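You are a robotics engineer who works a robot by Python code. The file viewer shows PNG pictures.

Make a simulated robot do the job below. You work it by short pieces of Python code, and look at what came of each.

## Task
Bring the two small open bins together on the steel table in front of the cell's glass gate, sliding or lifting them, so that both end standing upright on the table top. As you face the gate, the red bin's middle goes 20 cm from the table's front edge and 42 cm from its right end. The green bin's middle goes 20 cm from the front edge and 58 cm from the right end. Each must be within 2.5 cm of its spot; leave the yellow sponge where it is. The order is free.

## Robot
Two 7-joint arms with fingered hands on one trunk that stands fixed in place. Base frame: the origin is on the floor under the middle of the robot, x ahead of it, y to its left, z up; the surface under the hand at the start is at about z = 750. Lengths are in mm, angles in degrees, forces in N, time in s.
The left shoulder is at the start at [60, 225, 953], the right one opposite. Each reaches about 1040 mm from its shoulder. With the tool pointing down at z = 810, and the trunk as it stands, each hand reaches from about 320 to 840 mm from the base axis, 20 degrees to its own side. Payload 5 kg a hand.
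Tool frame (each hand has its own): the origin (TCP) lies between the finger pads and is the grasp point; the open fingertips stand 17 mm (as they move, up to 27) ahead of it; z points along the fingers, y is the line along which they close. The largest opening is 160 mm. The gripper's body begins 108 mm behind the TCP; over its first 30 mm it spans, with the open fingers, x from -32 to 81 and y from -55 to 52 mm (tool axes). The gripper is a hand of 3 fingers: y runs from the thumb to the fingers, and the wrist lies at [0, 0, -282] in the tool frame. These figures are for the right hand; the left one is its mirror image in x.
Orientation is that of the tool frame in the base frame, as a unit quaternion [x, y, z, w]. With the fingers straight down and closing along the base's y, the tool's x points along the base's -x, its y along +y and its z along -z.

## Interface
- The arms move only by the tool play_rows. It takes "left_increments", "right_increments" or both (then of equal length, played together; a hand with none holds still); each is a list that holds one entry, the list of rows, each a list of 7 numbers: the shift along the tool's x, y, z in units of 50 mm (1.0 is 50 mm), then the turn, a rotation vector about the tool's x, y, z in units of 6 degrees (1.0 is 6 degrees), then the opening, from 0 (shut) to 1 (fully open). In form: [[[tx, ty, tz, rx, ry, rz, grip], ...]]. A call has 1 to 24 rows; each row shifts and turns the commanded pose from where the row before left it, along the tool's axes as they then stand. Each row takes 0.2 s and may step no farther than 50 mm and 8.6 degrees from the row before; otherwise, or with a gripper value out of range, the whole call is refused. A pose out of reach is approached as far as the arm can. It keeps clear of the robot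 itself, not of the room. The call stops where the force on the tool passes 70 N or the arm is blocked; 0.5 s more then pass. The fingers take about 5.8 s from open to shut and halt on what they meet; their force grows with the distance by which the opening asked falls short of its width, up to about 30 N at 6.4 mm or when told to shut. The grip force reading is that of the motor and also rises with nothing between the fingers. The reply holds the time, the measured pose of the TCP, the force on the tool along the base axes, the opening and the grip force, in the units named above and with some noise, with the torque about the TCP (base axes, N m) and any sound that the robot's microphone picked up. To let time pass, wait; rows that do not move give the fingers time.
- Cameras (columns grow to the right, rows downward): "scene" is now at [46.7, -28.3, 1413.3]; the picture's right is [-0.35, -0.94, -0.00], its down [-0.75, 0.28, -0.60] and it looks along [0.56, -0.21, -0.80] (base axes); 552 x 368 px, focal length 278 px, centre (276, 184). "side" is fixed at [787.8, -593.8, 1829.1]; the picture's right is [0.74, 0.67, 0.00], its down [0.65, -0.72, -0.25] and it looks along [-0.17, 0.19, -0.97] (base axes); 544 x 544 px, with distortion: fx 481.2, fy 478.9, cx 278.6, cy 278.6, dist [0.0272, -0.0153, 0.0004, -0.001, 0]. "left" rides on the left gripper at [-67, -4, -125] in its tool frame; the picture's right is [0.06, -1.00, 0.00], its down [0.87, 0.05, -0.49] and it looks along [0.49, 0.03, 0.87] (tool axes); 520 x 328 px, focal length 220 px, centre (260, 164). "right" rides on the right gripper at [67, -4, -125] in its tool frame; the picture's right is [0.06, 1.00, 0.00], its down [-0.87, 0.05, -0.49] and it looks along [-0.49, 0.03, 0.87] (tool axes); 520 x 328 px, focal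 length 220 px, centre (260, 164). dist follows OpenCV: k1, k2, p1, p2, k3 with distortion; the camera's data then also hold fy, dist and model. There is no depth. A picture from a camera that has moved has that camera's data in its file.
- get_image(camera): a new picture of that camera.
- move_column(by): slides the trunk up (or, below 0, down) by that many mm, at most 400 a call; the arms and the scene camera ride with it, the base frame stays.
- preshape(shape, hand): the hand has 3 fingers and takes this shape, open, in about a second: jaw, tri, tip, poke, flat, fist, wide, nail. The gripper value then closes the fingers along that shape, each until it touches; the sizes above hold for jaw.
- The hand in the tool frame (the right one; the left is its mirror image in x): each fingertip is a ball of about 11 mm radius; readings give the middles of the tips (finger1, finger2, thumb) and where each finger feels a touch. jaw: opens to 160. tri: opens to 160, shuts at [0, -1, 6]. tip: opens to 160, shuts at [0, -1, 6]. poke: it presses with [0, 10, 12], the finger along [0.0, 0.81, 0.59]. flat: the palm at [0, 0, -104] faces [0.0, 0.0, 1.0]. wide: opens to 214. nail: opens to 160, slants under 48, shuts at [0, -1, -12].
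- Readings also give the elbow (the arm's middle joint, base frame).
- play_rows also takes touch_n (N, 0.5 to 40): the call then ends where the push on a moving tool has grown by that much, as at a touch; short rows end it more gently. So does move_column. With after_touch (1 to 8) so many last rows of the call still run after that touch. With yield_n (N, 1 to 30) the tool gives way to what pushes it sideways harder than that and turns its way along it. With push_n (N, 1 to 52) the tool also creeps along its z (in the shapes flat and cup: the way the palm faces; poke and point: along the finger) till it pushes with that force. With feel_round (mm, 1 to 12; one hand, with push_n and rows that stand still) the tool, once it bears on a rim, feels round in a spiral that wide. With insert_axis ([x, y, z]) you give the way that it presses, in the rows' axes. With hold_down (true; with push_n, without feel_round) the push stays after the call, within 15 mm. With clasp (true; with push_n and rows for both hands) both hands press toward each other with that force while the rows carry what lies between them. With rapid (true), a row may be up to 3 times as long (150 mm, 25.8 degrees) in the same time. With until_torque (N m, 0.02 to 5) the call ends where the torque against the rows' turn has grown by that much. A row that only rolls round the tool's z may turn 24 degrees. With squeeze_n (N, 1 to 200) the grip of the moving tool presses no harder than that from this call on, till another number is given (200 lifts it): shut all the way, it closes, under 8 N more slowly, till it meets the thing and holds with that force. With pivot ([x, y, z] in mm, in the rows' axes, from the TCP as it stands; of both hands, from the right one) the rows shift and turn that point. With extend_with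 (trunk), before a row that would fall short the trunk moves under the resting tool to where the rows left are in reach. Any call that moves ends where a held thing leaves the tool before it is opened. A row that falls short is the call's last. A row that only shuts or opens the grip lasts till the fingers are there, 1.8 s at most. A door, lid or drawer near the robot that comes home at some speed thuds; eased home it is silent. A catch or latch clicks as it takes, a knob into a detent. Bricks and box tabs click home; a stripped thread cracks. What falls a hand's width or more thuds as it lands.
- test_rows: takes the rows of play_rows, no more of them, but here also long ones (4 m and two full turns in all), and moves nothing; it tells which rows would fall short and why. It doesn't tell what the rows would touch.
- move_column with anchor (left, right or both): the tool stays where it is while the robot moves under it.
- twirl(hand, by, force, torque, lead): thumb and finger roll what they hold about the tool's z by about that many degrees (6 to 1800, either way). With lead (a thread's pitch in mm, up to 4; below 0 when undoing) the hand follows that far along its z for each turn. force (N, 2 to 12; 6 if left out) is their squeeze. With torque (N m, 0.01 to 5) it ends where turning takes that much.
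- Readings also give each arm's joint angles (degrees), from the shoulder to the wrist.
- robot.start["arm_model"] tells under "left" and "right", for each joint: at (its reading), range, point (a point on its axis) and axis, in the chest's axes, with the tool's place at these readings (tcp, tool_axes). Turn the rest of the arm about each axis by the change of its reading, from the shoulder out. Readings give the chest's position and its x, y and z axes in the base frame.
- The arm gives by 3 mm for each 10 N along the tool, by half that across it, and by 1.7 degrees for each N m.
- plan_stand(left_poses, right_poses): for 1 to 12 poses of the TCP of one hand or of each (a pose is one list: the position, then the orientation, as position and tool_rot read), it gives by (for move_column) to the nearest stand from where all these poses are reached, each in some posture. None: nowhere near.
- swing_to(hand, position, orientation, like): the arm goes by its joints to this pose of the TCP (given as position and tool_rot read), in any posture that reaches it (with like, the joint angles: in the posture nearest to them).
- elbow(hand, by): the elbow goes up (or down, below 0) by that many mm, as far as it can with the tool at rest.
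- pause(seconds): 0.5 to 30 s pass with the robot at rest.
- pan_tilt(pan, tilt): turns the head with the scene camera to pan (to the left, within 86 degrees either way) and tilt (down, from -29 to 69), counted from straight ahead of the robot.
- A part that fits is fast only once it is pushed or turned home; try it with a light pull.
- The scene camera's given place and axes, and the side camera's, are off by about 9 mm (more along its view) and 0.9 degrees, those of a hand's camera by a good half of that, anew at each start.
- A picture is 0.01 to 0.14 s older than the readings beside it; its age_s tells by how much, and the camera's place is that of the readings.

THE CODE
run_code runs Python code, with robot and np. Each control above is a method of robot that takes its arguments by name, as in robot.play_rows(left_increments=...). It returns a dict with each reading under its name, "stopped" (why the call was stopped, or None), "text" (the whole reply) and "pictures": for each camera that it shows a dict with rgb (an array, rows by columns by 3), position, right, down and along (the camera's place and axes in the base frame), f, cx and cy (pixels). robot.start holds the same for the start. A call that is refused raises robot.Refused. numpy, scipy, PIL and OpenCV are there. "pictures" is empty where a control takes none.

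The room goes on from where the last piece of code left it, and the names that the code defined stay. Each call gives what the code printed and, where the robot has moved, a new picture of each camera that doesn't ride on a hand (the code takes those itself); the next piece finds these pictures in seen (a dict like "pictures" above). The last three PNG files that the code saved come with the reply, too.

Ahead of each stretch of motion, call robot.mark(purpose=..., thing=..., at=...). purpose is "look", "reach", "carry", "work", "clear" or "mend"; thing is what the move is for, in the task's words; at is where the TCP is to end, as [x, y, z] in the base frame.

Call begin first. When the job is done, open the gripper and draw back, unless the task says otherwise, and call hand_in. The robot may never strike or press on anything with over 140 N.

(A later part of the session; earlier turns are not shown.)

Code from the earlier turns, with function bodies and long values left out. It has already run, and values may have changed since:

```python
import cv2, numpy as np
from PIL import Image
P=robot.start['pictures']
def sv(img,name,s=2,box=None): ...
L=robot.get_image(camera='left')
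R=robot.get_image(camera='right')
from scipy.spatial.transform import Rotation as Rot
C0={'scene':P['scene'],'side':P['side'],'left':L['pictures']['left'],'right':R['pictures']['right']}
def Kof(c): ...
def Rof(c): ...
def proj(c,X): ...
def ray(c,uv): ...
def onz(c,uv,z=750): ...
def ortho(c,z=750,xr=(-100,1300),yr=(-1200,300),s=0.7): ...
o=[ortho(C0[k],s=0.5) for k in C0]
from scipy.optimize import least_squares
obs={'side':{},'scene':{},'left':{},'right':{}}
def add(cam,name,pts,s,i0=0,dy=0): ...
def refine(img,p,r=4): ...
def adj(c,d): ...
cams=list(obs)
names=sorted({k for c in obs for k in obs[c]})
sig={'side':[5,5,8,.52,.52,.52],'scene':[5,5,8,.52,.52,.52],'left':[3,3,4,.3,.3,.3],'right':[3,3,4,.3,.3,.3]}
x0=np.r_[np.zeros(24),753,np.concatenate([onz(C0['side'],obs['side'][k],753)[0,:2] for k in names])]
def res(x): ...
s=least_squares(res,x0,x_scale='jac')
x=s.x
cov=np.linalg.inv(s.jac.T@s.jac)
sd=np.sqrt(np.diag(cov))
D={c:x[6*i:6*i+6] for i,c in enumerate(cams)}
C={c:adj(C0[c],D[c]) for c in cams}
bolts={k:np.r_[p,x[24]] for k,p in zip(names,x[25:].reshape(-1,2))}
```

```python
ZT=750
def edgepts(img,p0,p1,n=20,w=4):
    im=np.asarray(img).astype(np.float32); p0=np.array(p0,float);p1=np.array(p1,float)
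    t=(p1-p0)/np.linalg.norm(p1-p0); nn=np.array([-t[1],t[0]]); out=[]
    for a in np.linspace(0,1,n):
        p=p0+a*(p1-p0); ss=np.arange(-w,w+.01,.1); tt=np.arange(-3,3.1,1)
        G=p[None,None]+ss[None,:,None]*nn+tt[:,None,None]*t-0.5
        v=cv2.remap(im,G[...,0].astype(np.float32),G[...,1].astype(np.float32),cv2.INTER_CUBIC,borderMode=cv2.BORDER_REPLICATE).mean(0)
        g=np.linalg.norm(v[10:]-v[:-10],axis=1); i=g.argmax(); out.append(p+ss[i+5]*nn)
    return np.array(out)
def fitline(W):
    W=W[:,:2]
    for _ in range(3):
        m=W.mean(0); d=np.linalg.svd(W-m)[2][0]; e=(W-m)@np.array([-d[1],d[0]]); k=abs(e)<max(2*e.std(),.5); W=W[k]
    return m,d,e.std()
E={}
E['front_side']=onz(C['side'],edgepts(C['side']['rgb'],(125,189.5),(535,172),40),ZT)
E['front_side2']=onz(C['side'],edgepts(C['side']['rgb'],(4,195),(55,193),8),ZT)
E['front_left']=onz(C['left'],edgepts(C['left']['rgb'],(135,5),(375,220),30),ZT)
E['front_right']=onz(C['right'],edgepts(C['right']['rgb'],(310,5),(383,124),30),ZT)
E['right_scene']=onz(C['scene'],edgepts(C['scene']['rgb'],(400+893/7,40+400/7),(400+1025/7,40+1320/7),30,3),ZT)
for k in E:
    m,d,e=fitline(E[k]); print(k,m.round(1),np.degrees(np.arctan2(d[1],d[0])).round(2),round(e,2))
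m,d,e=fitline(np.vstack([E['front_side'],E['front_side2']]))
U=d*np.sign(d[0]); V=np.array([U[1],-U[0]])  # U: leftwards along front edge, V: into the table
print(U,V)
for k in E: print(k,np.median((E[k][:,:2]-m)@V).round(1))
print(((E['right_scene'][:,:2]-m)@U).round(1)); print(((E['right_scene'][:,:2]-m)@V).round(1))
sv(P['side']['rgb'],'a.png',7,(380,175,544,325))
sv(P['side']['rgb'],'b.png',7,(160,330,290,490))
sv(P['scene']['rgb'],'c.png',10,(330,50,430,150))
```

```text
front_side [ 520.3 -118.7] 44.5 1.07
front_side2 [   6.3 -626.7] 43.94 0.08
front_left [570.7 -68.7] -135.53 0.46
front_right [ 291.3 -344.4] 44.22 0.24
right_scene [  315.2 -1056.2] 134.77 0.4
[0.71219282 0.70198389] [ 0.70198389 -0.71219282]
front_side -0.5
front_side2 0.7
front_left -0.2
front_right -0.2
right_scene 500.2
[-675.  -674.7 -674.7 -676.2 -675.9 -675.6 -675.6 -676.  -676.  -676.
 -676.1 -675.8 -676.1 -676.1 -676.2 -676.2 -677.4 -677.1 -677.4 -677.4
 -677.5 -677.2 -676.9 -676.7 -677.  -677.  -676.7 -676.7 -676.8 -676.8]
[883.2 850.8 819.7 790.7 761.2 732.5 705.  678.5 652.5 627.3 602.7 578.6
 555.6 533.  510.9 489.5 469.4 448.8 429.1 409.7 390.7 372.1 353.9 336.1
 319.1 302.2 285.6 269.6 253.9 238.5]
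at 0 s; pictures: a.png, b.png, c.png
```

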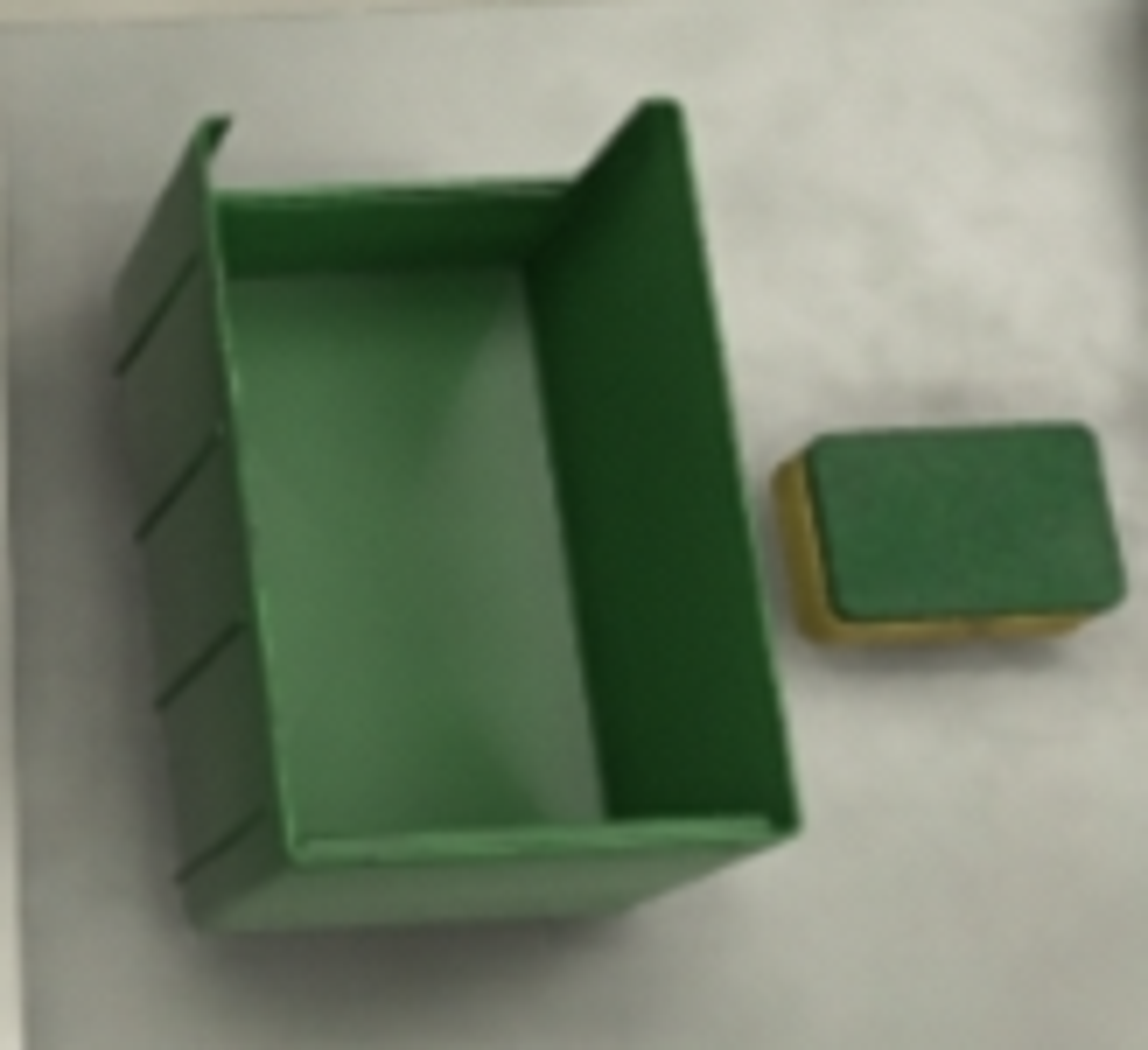

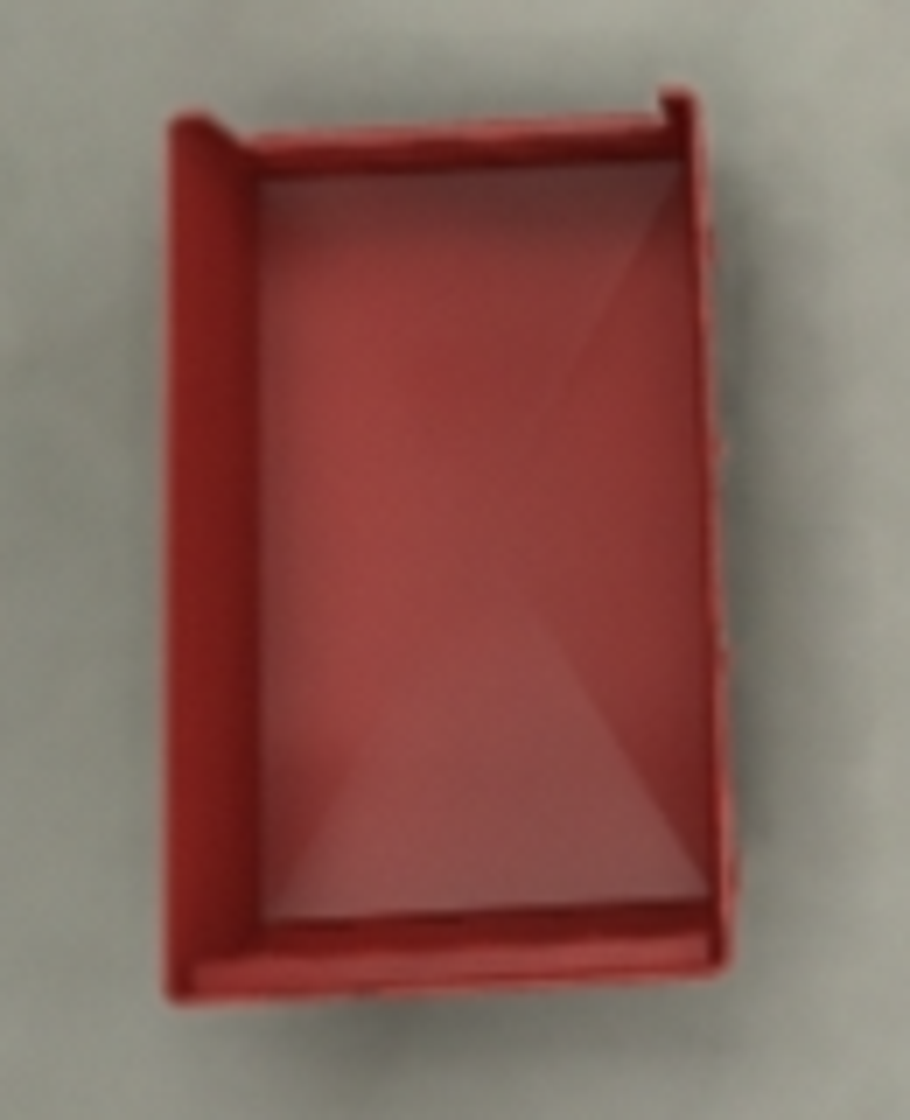

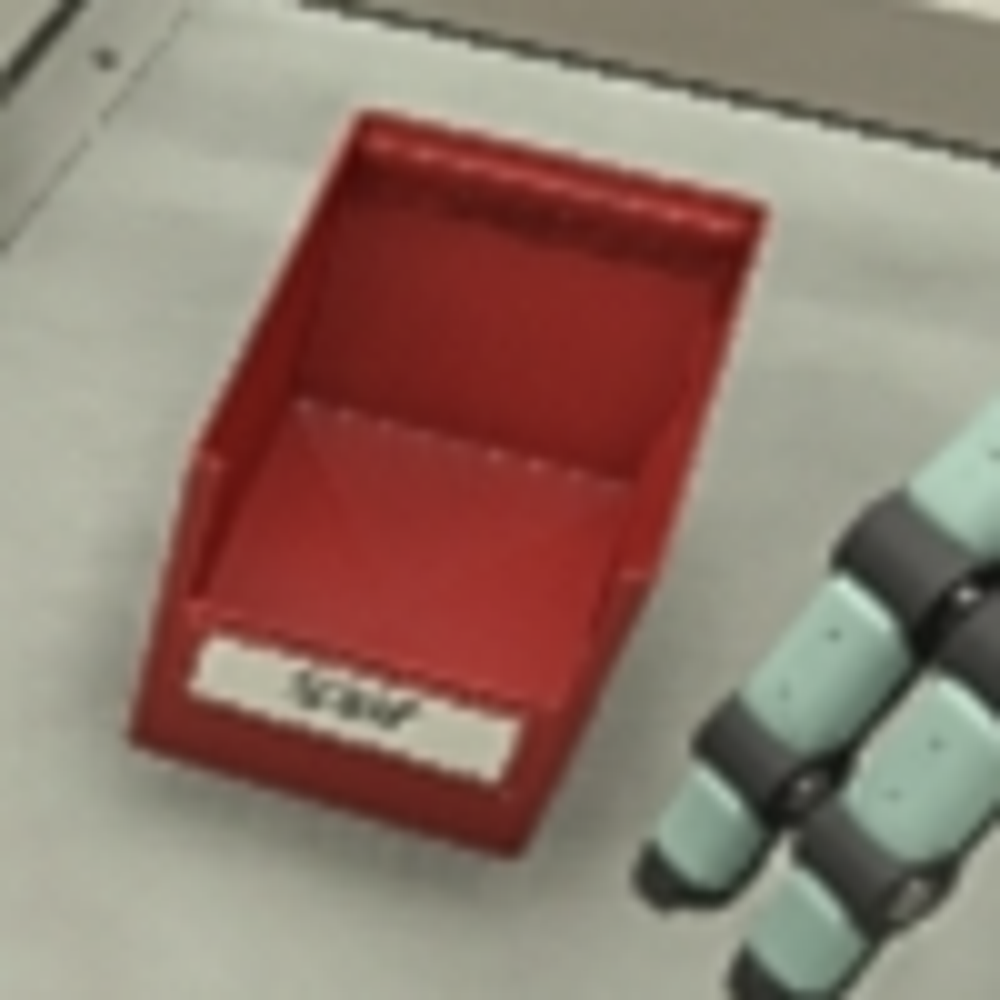

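```python
ang=np.radians(44.6); U=np.array([np.cos(ang),np.sin(ang)]); V=np.array([U[1],-U[0]])
O=m+U*(-676.8)
def T2B(u,v,z=ZT): return np.r_[O+U*u+V*v,z]
def B2T(p): p=np.asarray(p); return np.array([(p[:2]-O)@U,(p[:2]-O)@V])
print('corner',O,'red tgt',T2B(420,200),'green tgt',T2B(580,200))
for k in ['AR0','AR1','AR2','BL0','BL1','BL2','AL0','AL1']: print(k,B2T(bolts[k]).round())
# corners: (su (+ left), sv (+ back), top)
def cr(box,s,p): return np.array(box)+np.array(p)/s
gobs=[('side',(-1,-1,1),cr((380,175),7,(200,118))),('side',(1,-1,1),cr((380,175),7,(680,96))),('side',(1,1,1),cr((380,175),7,(803,833))),('side',(-1,1,1),cr((380,175),7,(287,866))),('side',(-1,1,0),cr((380,175),7,(192,933))),
 ('scene',(-1,-1,0),cr((100,50),6,(693,610))),('scene',(1,-1,0),cr((100,50),6,(480,535))),('scene',(1,1,1),cr((100,50),6,(657,128))),('scene',(-1,-1,1),cr((100,50),6,(660,446))),('scene',(-1,1,0),cr((100,50),6,(888,370)))]
robs=[('side',(-1,-1,1),cr((160,330),7,(168,113))),('side',(1,-1,1),cr((160,330),7,(698,88))),('side',(1,1,1),cr((160,330),7,(735,975))),('side',(-1,1,1),cr((160,330),7,(165,1006))),
 ('scene',(1,-1,0),cr((330,50),10,(128,742))),('scene',(-1,-1,0),cr((330,50),10,(522,860))),('scene',(1,1,1),cr((330,50),10,(358,108))),('scene',(-1,1,1),cr((330,50),10,(773,205))),('scene',(1,-1,1),cr((330,50),10,(193,455))),('scene',(-1,-1,1),cr((330,50),10,(655,580))),
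 ('right',(-1,-1,0),np.array([391,1044-656])/2),('right',(1,-1,0),np.array([473,1108-656])/2),('right',(1,-1,1),np.array([468,1197-656])/2),('right',(1,1,1),np.array([334,1275-656])/2)]
def corner(b,c):
    u,v,a,w,l,h=b[:6]; a=np.radians(a); eu=np.array([np.cos(a),np.sin(a)]); ev=np.array([-np.sin(a),np.cos(a)])
    p=np.array([u,v])+eu*c[0]*w/2+ev*c[1]*l/2
    return T2B(p[0],p[1],ZT+c[2]*h)
def fitbox(ob,b0,CC):
    f=lambda b: np.concatenate([proj(CC[c],corner(b,k))[0]-p for c,k,p in ob])
    s=least_squares(f,b0); print(s.x.round(1),s.fun.round(1)); return s.x
G=fitbox(gobs,[1050,170,0,140,220,120],C); Rb=fitbox(robs,[550,500,0,140,220,120],C)
for p in [(806,437),(1095,420),(1128,605),(835,622)]: print(B2T(onz(C['side'],cr((380,175),7,p),782)[0]).round())
```

```text
corner [ -52.45670904 -683.82008472] red tgt [ 387.02484087 -531.32101166  750.        ] green tgt [ 500.94900823 -418.97652318  750.        ]
AR0 [823.  90.]
AR1 [812. 243.]
AR2 [801. 395.]
BL0 [323.  86.]
BL1 [312. 230.]
BL2 [301. 374.]
AL0 [908.  90.]
AL1 [897. 243.]
[ 1.0359e+03  2.1070e+02 -3.0000e-01  1.4720e+02  2.3260e+02  1.2280e+02] [-0.2  0.8 -0.5  0.6 -0.2  0.   1.1 -1.1 -0.9  0.9  0.3  1.1 -1.4  0.2
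 -0.2  0.  -0.9 -0.4  0.9 -0.4]
[ 5.551e+02  5.218e+02 -3.000e-01  1.477e+02  2.333e+02  1.223e+02] [ 0.3  1.2 -0.7  0.8 -0.8 -0.5  0.7 -0.2 -1.3  0.4  0.5  0.8  0.1 -0.
 -0.6 -0.2 -0.2  0.1 -0.2  0.  -0.5 -1.5  2.3  1.2 -0.2 -0.4 -1.1  0.8]
[1176.  175.]
[1271.  174.]
[1270.  237.]
[1175.  239.]
at 0 s; pictures: none, as the robot has not moved
```

```python
np.set_printoptions(suppress=True,linewidth=150)
def planeview(c,o,ex,ey,xr,yr,s=4,grid=20):
    xs=np.arange(xr[0],xr[1],1/s); ys=np.arange(yr[0],yr[1],1/s); X,Y=np.meshgrid(xs,ys)
    W=np.asarray(o)+X.reshape(-1,1)*np.asarray(ex)+Y.reshape(-1,1)*np.asarray(ey)
    uv=proj(c,W)-.5; uv[((W-c['position'])@c['along'])<10]=-10
    im=cv2.remap(np.asarray(c['rgb']).astype(np.uint8),uv[:,0].reshape(X.shape).astype(np.float32),uv[:,1].reshape(X.shape).astype(np.float32),cv2.INTER_CUBIC)
    if grid:
        ov=im.copy()
        for gx in range(int(np.ceil(xr[0]/grid))*grid,int(xr[1]),grid):
            px=int((gx-xr[0])*s); cv2.line(ov,(px,0),(px,im.shape[0]),(255,255,0),1); cv2.putText(im,str(gx),(px+1,10),0,.35,(0,0,255),1);cv2.putText(ov,str(gx),(px+1,10),0,.35,(0,0,255),1)
        for gy in range(int(np.ceil(yr[0]/grid))*grid,int(yr[1]),grid):
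            py=int((gy-yr[0])*s); cv2.line(ov,(0,py),(im.shape[1],py),(255,255,0),1); cv2.putText(im,str(gy),(1,py-2),0,.35,(0,0,255),1);cv2.putText(ov,str(gy),(1,py-2),0,.35,(0,0,255),1)
        im=cv2.addWeighted(im,.65,ov,.35,0)
    return im
S0=robot.start
a=planeview(C['scene'],np.array(S0['left_position'])+[-11,0,0],[0,1,0],[0,0,-1],(-130,130),(-180,40),3)
b=planeview(C['side'],np.array(S0['right_position'])+[11,0,0],[0,1,0],[0,0,-1],(-130,130),(-180,40),3)
sv(np.hstack([a,b]),'a.png',1)
U3=np.r_[U,0];V3=np.r_[V,0];Z3=np.array([0,0,1.])
a=planeview(C['scene'],T2B(Rb[0],Rb[1]-116),-U3,-Z3,(-100,100),(-140,20),4)
b=planeview(C['right'],T2B(Rb[0],Rb[1]-116),-U3,-Z3,(-100,100),(-140,20),4)
sv(np.hstack([a,b]),'b.png',1)
sv(planeview(C['side'],T2B(0,0),U3,V3,(150,1320),(-60,800),1.2,50),'c.png',1)
```

```text
at 0 s; pictures: a.png, b.png, c.png
```

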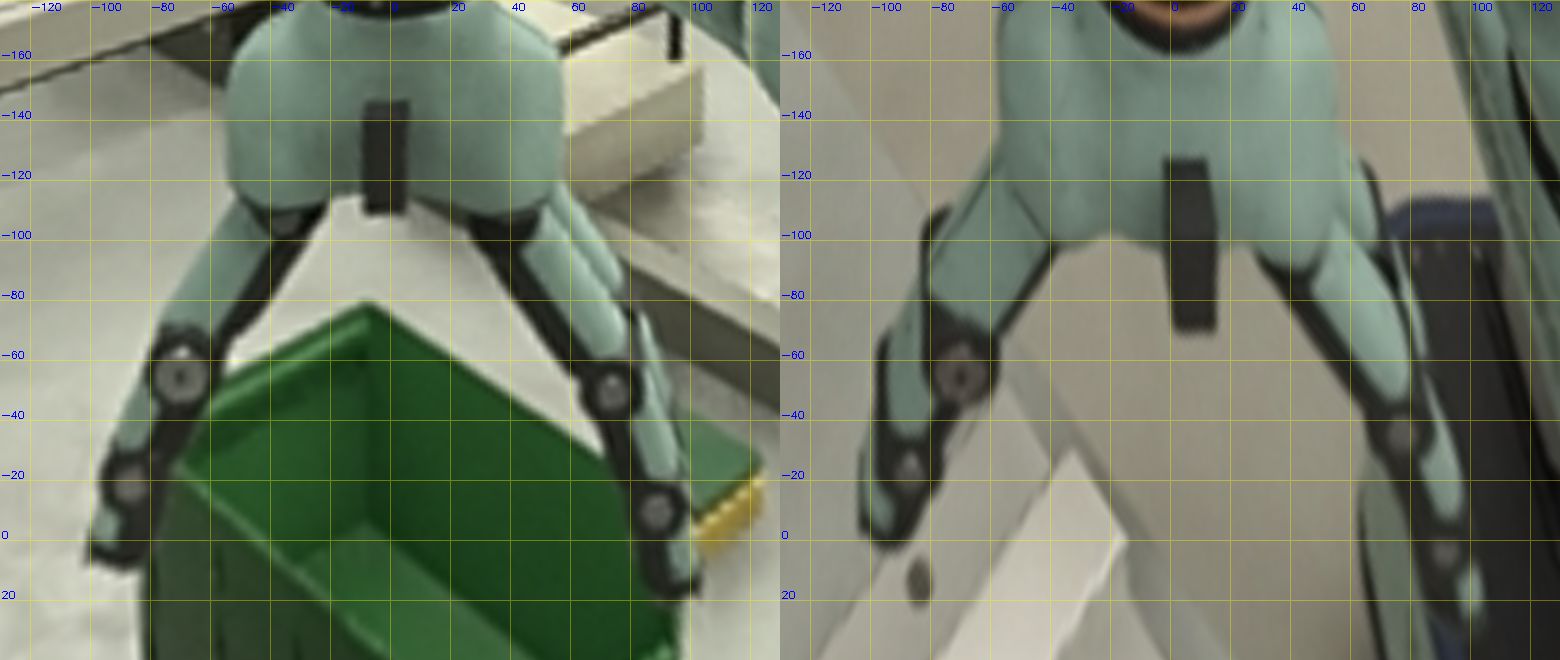

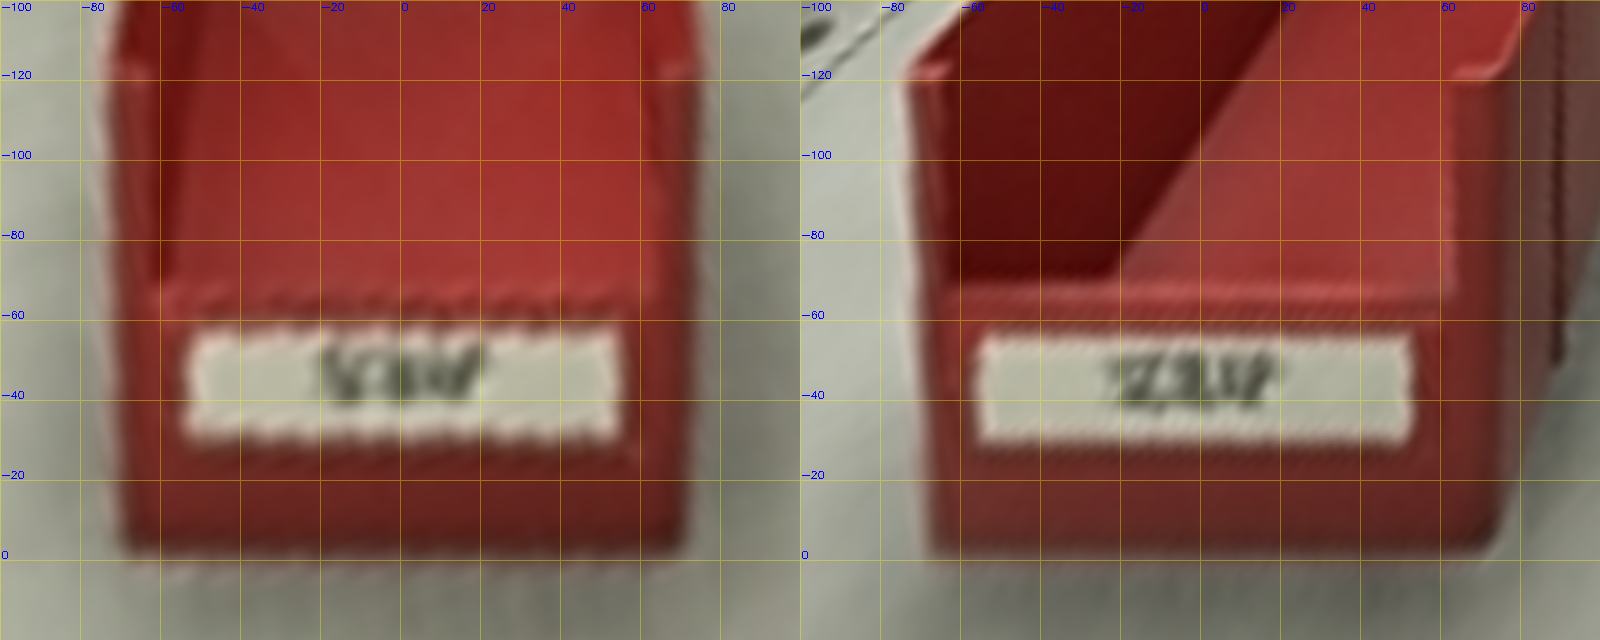

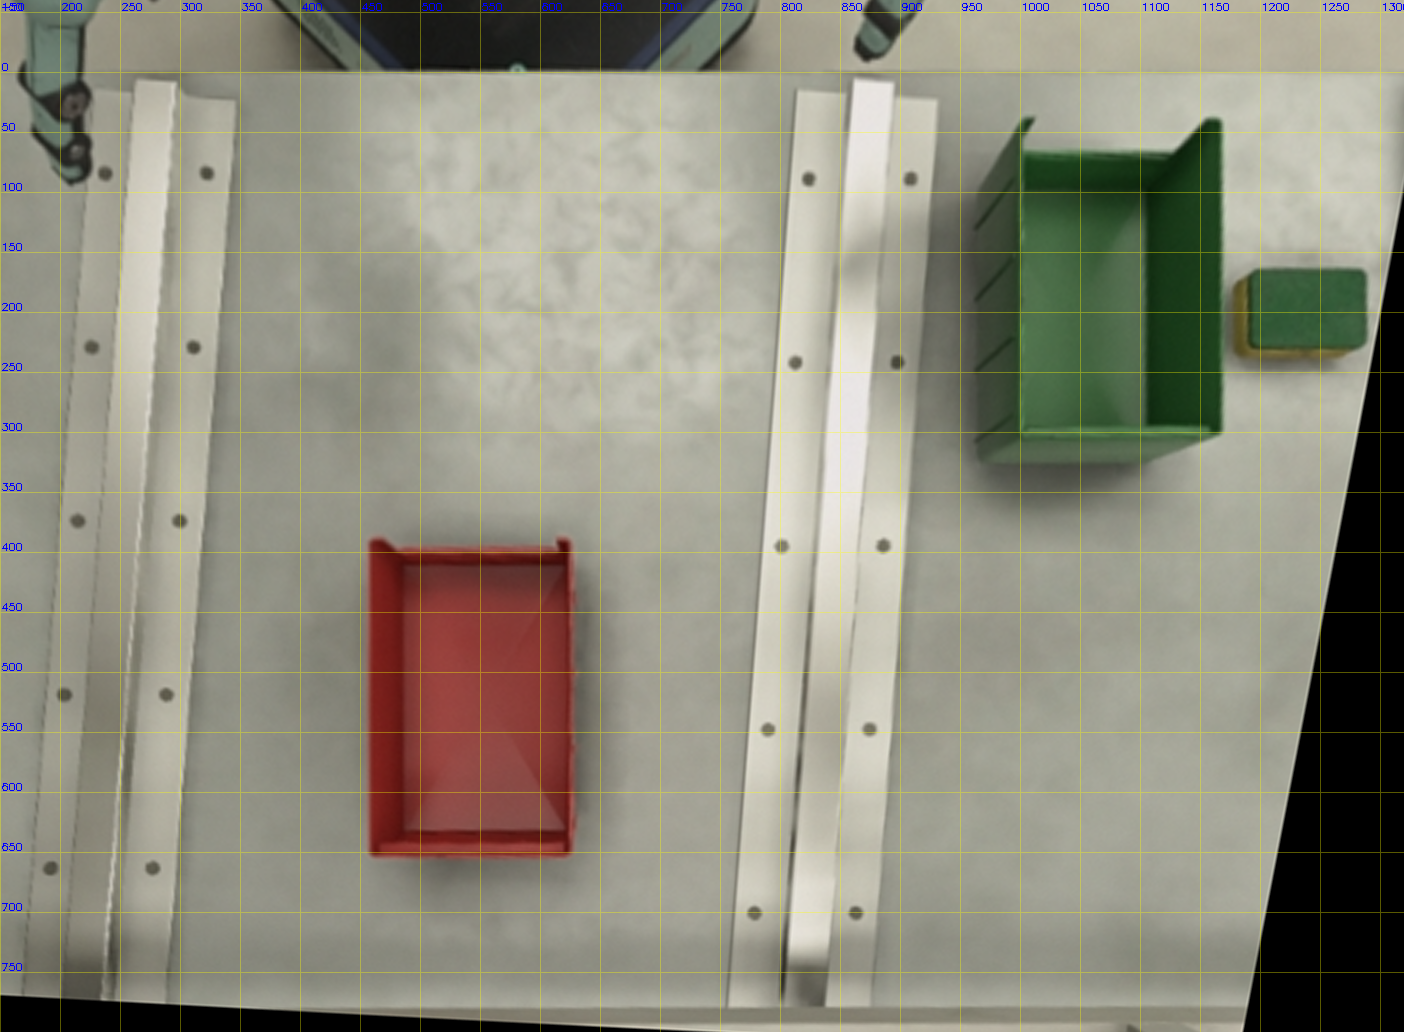

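```python
from scipy.spatial.transform import Slerp
from scipy.interpolate import CubicSpline
state={'last':robot.start}
cmd={h:(np.array(S0[h+'_position'],float),Rot.from_quat(S0[h+'_tool_rot'])) for h in ['left','right']}
def mkR(y,z):
    z=np.asarray(z,float);z=z/np.linalg.norm(z); y=np.asarray(y,float); y=y-z*(y@z); y/=np.linalg.norm(y)
    return Rot.from_matrix(np.c_[np.cross(y,z),y,z])
def torows(start,poses):
    p,r=start; rows=[]
    for q,s,g in poses:
        rows.append([*(r.inv().apply(q-p)/50),*(np.degrees((r.inv()*s).as_rotvec())/6),float(g)]); p,r=q,s
    return [[float(a) for a in r] for r in rows]
def ease(n):
    t=np.arange(1,n+1)/n; return (1-np.cos(np.pi*t))/2
def bez(pts,n):
    from scipy.special import comb
    pts=np.array(pts,float); k=len(pts)-1; t=np.linspace(0,1,400)[:,None]
    B=sum(comb(k,i)*t**i*(1-t)**(k-i)*pts[i] for i in range(k+1)); return along(B,n)
def along(B,n):
    s=np.r_[0,np.cumsum(np.linalg.norm(np.diff(B,axis=0),axis=1))]; e=ease(n)*s[-1]
    return np.stack([np.interp(e,s,B[:,i]) for i in range(B.shape[1])],1)
def seg(pts,r0,r1,g0,g1,n):
    Pp=bez(pts,n); sl=Slerp([0,1],Rot.concatenate([r0,r1])); e=ease(n)
    return [(Pp[i],sl(e[i]),g0+(g1-g0)*(i+1)/n) for i in range(n)]
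def test(**kw):
    r=robot.test_rows(**{h+'_increments':[torows(cmd[h],p)] for h,p in kw.items()}); print(r['text']); return r
def show(r,hs=('left','right')):
    print('t',r['clock'],'stopped',r['stopped'])
    for h in hs:
        p=np.array(r[h+'_position']); print(h,p,'uv',B2T(p).round(1),'err',(p-cmd[h][0]).round(1),'rot err',np.degrees((Rot.from_quat(r[h+'_tool_rot'])*cmd[h][1].inv()).as_rotvec()).round(2))
def play(left=None,right=None,**kw):
    d={h:p for h,p in (('left',left),('right',right)) if p is not None}
    r=robot.play_rows(**{h+'_increments':[torows(cmd[h],p)] for h,p in d.items()},**kw)
    for h,p in d.items():
        cmd[h]=(p[-1][0].copy(),p[-1][1]) if not r['stopped'] else (np.array(r[h+'_position'],float),Rot.from_quat(r[h+'_tool_rot']))
    state['last']=r; show(r,d); return r
th=np.radians(30); zL=V3*np.sin(th)-Z3*np.cos(th); RL=mkR(U3,zL)
gG=T2B(1036,211+6,872)+10*zL; tG=T2B(585,200+6,872)+10*zL
preG=gG-75*zL
print(gG,tG,preG)
test(left=[(preG,RL,1),(gG,RL,1),(gG+[0,0,65]-10*V3,RL,1),((gG+tG)/2+[0,0,65],RL,1),(tG+[0,0,50],RL,1),(tG,RL,1),(tG-70*zL,RL,1)])
for sgn in (1,-1):
    RR=mkR(sgn*V3,-Z3)
    print(sgn,np.degrees((RR*cmd['right'][1].inv()).as_rotvec()))
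    test(right=[(T2B(555,408,920),RR,.3),(T2B(555,408,800),RR,.3),(T2B(425,350,800),RR,.3),(T2B(425,200,800),RR,.3),(T2B(425,86,800),RR,.3),(T2B(425,86,950),RR,.3)])
```

```text
[ 841.08025237 -114.45930402  863.33974596] [ 512.23282204 -423.29804442  863.33974596] [814.74951288 -87.7583273  928.29165125]
every row is in reach
left fingertips at the last pose, as now bent (base frame): [[564.0, -345.0, 927.0], [545.0, -327.0, 912.0], [424.0, -464.0, 920.0]]
1 [  -0.05553156    0.13539994 -135.39994441]
every row is in reach
right fingertips at the last pose, as now bent (base frame): [[385.0, -500.0, 944.0], [364.0, -522.0, 944.0], [247.0, -381.0, 945.0]]
-1 [-0.108746   -0.04459998 44.59998483]
right hand would fall short: row 1, 2 (row 1: joint 7 at its end (1 is at the shoulder); short by 43.0 mm and 6.0 degrees; another posture of the arm reaches the last pose; with extend_with the robot looks for a place from which the rows are in reach)
right fingertips at the last pose, as now bent (base frame): [[237.0, -393.0, 943.0], [259.0, -372.0, 943.0], [376.0, -512.0, 946.0]]
at 0 s; pictures: scene, side
```

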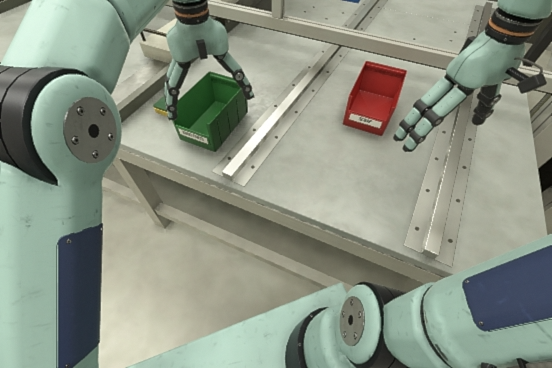

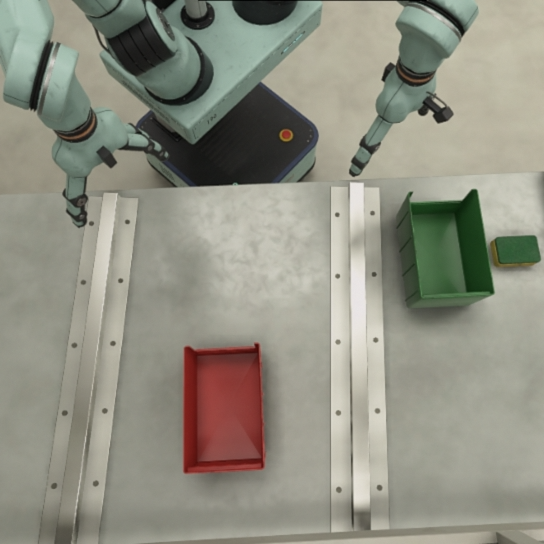

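```python
robot.mark(purpose='reach',thing='green bin',at=[float(a) for a in gG.round(0)])
r=robot.preshape(shape='wide',hand='left'); print(r['left_grip_width'],r['left_fingertips'])
p0,r0=cmd['left']
path=seg([p0,preG-70*zL,preG],r0,RL,1,0.88,12)
r=play(left=path); print(r['text'])
L1=robot.get_image(camera='left')['pictures']['left']
def overlay(c,boxes,s=2.5):
    im=np.array(Image.fromarray(np.asarray(c['rgb']).astype(np.uint8)).resize((int(c['rgb'].shape[1]*s),int(c['rgb'].shape[0]*s)),Image.BICUBIC))
    for b in boxes:
        cs=[(-1,-1),(1,-1),(1,1),(-1,1)]
        for i in range(4):
            for A,B in [((*cs[i],0),(*cs[(i+1)%4],0)),((*cs[i],1),(*cs[(i+1)%4],1)),((*cs[i],0),(*cs[i],1))]:
                W=np.linspace(corner(b,A),corner(b,B),20); W=W[((W-c['position'])@c['along'])>20]
                if len(W)>1: cv2.polylines(im,[np.round((proj(c,W)*s-.5)*16).astype(np.int32)],False,(255,255,0),1,cv2.LINE_AA,4)
    return im
sv(overlay(adj(L1,D['left']),[G]),'a.png',1)
```

```text
212.0 [[-15.1, 118.6, -10.8], [14.7, 117.9, -11.8], [0.3, -120.3, -14.5]]
t 3.9 stopped None
left [814.8 -86.6 927.8] uv [1036.8  183.7] err [ 0.1  1.2 -0.5] rot err [-0.02 -0.02 -0.03]
clock: 3.9
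left_position: [814.8, -86.6, 927.8]
left_tool_rot: [0.373, 0.891, -0.1, 0.239]
left_contact_force: [-0.2, 0.7, 0.5]
left_wrist_torque: [-0.03, 0.0, 0.01]
left_grip_width: 190.0
left_finger_force: 0.0
left_shape: wide
left_fingertips: [[-14.3, 99.5, -0.2], [14.0, 99.0, 0.1], [0.1, -100.7, -1.7]]
left_joint angles: [-22.9, 57.4, -0.6, 46.9, -24.2, 65.6, 48.3]
left_elbow: [394.0, 158.6, 1172.5]
right_position: [324.1, -498.0, 1045.7]
right_tool_rot: [0.0, 1.0, 0.001, 0.0]
right_contact_force: [-0.4, -0.3, 0.9]
right_wrist_torque: [-0.01, 0.01, 0.01]
right_grip_width: 159.8
right_finger_force: 0.0
right_shape: jaw
right_fingertips: [[15.1, 90.7, 7.0], [-14.3, 90.2, 7.1], [0.3, -92.3, 5.6]]
right_joint angles: [26.9, -13.8, 0.9, 102.5, -48.4, 99.3, -145.6]
right_elbow: [8.1, -337.6, 1339.0]
left joints allow a turn about the tool's z of: [230.0, -150.0]
trunk travel left (down, up): [-341.0, 249.0]
chest position: [0.9, -0.0, 952.9]
chest axes: [[1.0, 0.0, -0.0001], [0.0, 1.0, 0.0003], [0.0001, -0.0003, 1.0]]
head pan, tilt: [-20.2, 53.2]
at 4 s; pictures: scene, side, a.png
```

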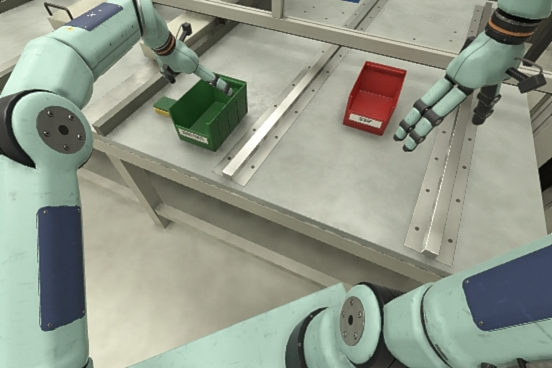

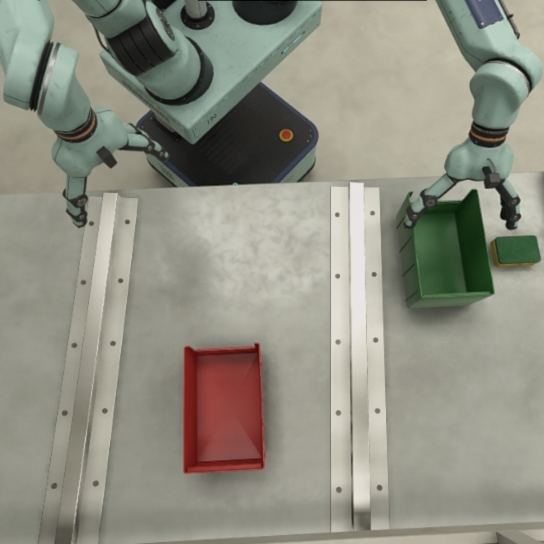

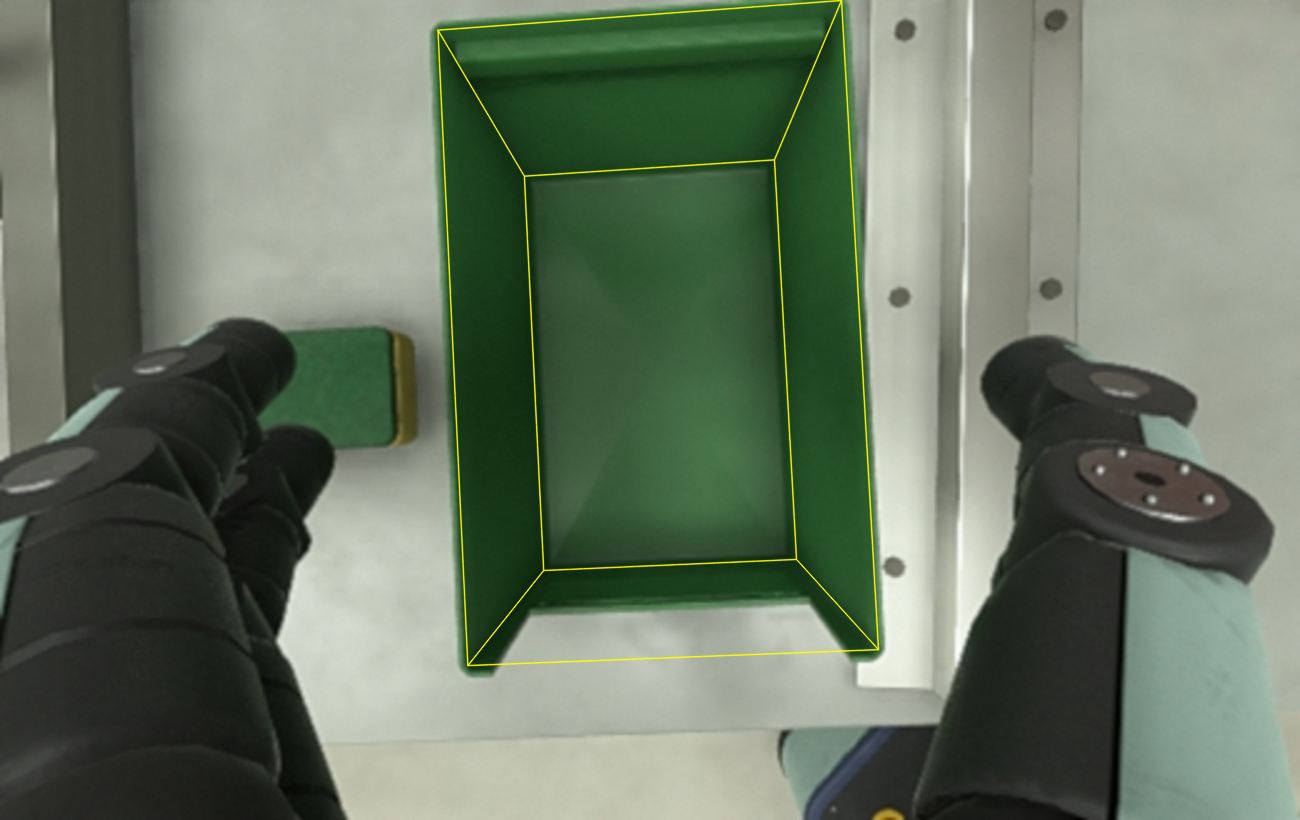

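```python
C['L1']=adj(L1,D['left'])
G=fitbox(gobs+[('L1',(1,1,1),np.array([432,23])/2.5),('L1',(1,-1,1),np.array([462,676])/2.5),('L1',(-1,-1,1),np.array([885,660])/2.5)],G,C)
for k,p in [('AL0',(894,567)),('AL1',(899,297)),('AL2',(905,30)),('AR1',(1050,289)),('AR2',(1055,20))]:
    print(k,(onz(C['L1'],refine(L1['rgb'],np.array(p)/2.5,6),753)[0]-bolts[k]).round(1))
gG=T2B(1036,210.5+6,873)+10*zL; tG=T2B(586,200+6,873)+10*zL
r=play(left=seg([preG,gG],RL,RL,.88,.86,5))
print(r['left_contact_force'],r['left_grip_width'])
if not r['stopped'] and np.linalg.norm(r['left_contact_force'])<3:
    r=play(left=[(gG,RL,g) for g in (.74,.66,.55,.55)],squeeze_n=18); print(r['text'])
L2=robot.get_image(camera='left')['pictures']['left']
sv(overlay(adj(L2,D['left']),[G]),'a.png',1)
```

```text
[1035.8  210.    -0.2  148.7  234.9  125.7] [-0.3 -0.5  0.2 -0.8  0.7 -0.1  1.1 -1.2 -1.3  1.1  0.3  1.6 -1.9  0.5 -0.4 -0.8 -1.2 -0.7  1.2 -0.4  0.4  0.1  0.5 -0.6 -0.2 -0.6]
AL0 [-0.2  1.3 -0.1]
AL1 [-0.2 -0.1 -0.1]
AL2 [ 1.1 -0.7 -0.1]
AR1 [-0.2 -0.3 -0.1]
AR2 [ 0.2 -0.8 -0.1]
t 5.4 stopped None
left [ 843.2 -113.3  867.4] uv [1038.3  222.7] err [2.5 0.8 3.1] rot err [ 0.13  0.04 -0.01]
[-0.2, -1.6, 0.8] 186.5
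t 7.2 stopped None
left [ 841.7 -113.3  866.9] uv [1037.3  221.6] err [1.  0.8 2.6] rot err [-0.18  0.16 -0.1 ]
clock: 7.2
left_position: [841.7, -113.3, 866.9]
left_tool_rot: [0.373, 0.891, -0.102, 0.238]
left_contact_force: [0.5, -0.6, 2.8]
left_mean force: [-0.08, -0.26, 0.75]
left_wrist_torque: [-0.04, 0.13, -0.05]
left_grip_width: 157.2
left_finger_force: 18.0
left_shape: wide
left_fingertips: [[-15.3, 83.9, 8.6], [16.0, 84.3, 7.5], [-0.1, -87.0, 7.4]]
left_touch: [[-14.8, 75.2, -0.8], [16.1, 74.5, -19.3], [1.0, -76.4, -8.9]]
left_joint angles: [-22.2, 67.5, -0.6, 36.9, -23.7, 65.5, 47.7]
left_elbow: [415.3, 130.0, 1113.8]
right_position: [324.1, -497.8, 1045.8]
right_tool_rot: [0.0, 1.0, 0.001, 0.0]
right_contact_force: [-0.4, -0.4, 0.5]
right_mean force: [0.04, 0.02, -0.03]
right_wrist_torque: [0.02, -0.02, 0.01]
right_grip_width: 159.8
right_finger_force: 0.0
right_shape: jaw
right_fingertips: [[15.1, 90.7, 7.0], [-14.3, 90.2, 7.1], [0.3, -92.3, 5.6]]
right_joint angles: [26.9, -13.8, 0.9, 102.5, -48.4, 99.3, -145.6]
right_elbow: [8.1, -337.6, 1339.0]
left joints allow a turn about the tool's z of: [230.0, -140.0]
trunk travel left (down, up): [-341.0, 249.0]
chest position: [0.8, 0.1, 952.9]
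chest axes: [[1.0, 0.0, 0.0], [0.0, 1.0, 0.0001], [0.0, -0.0001, 1.0]]
head pan, tilt: [-20.2, 53.2]
at 7 s; pictures: scene, side, a.png
```

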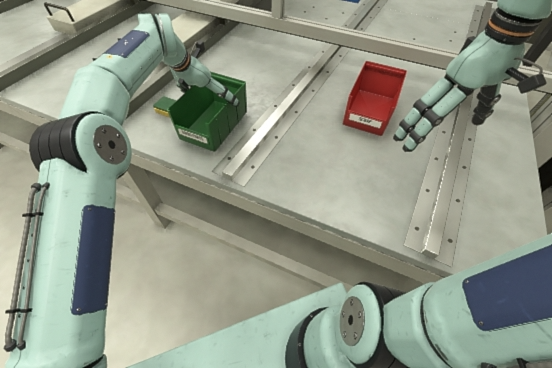

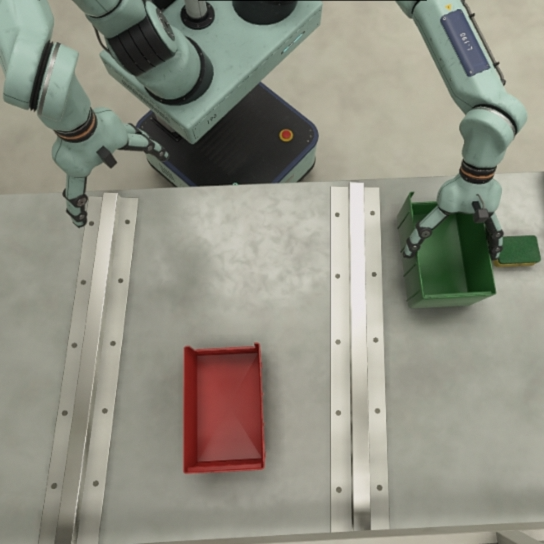

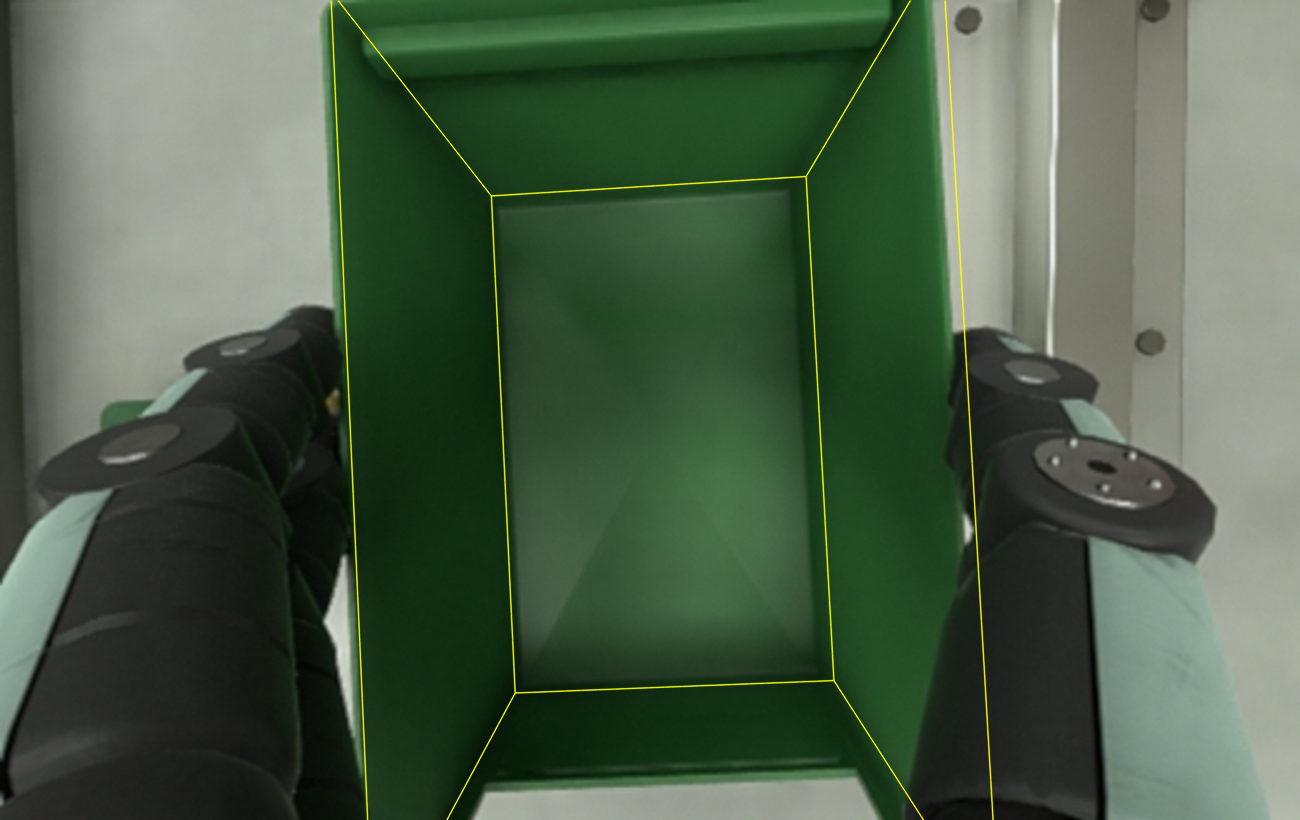

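```python
tG=T2B(586,211.6,866.5)
robot.mark(purpose='carry',thing='green bin',at=[float(a) for a in tG.round(0)])
up=T2B(1026,214,942)
r=play(left=seg([gG,gG+[0,0,45],up],RL,RL,.55,.55,6))
print(r.get('left_touch'),r['left_contact_force'],r['left_grip_width'],r['left_finger_force'])
L3=robot.get_image(camera='left')['pictures']['left']
def gmask(im):
    im=np.asarray(im).astype(int); return (im[...,1]>im[...,0]*1.3+4)&(im[...,1]>im[...,2]*1.3+4)
a,b=gmask(L2['rgb'])[:,120:400],gmask(L3['rgb'])[:,120:400]; iou=(a&b).sum()/(a|b).sum(); print('iou',iou)
if not r['stopped'] and iou>.93 and len(r.get('left_touch',[]))>=3:
    hov=tG+[0,0,12]
    r=play(left=seg([up,T2B(850,212,955),T2B(640,211.6,950),T2B(586,211.6,955),hov],RL,RL,.55,.55,18))
    print(r.get('left_touch'),r['left_contact_force'],r['left_grip_width'],r['left_finger_force'],r['right_position'],r['chest position'])
L4=robot.get_image(camera='left')['pictures']['left']
sv(np.vstack([L3['rgb'],L4['rgb']]),'a.png',2)
```

```text
t 8.8 stopped None
left [ 828.6 -116.5  943.7] uv [1025.7  214.7] err [ 0.3 -0.7  1.7] rot err [ 0.06 -0.06  0.1 ]
[[-14.9, 75.8, 0.1], [16.7, 74.1, -17.8], [1.2, -76.4, -9.2]] [0.0, -0.6, -3.0] 157.2 18.1
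iou 0.9848048542191598
t 13.1 stopped None
left [ 511.9 -422.3  880.3] uv [585.5 210.1] err [-1.5  0.7  1.8] rot err [-0.04 -0.01  0.07]
[[-14.8, 73.8, -0.8], [17.3, 74.4, -18.0], [0.8, -76.4, -9.0]] [0.2, -0.2, -3.1] 155.7 18.7 [324.2, -498.1, 1045.6] [0.9, -0.1, 952.7]
at 13 s; pictures: scene, side, a.png
```

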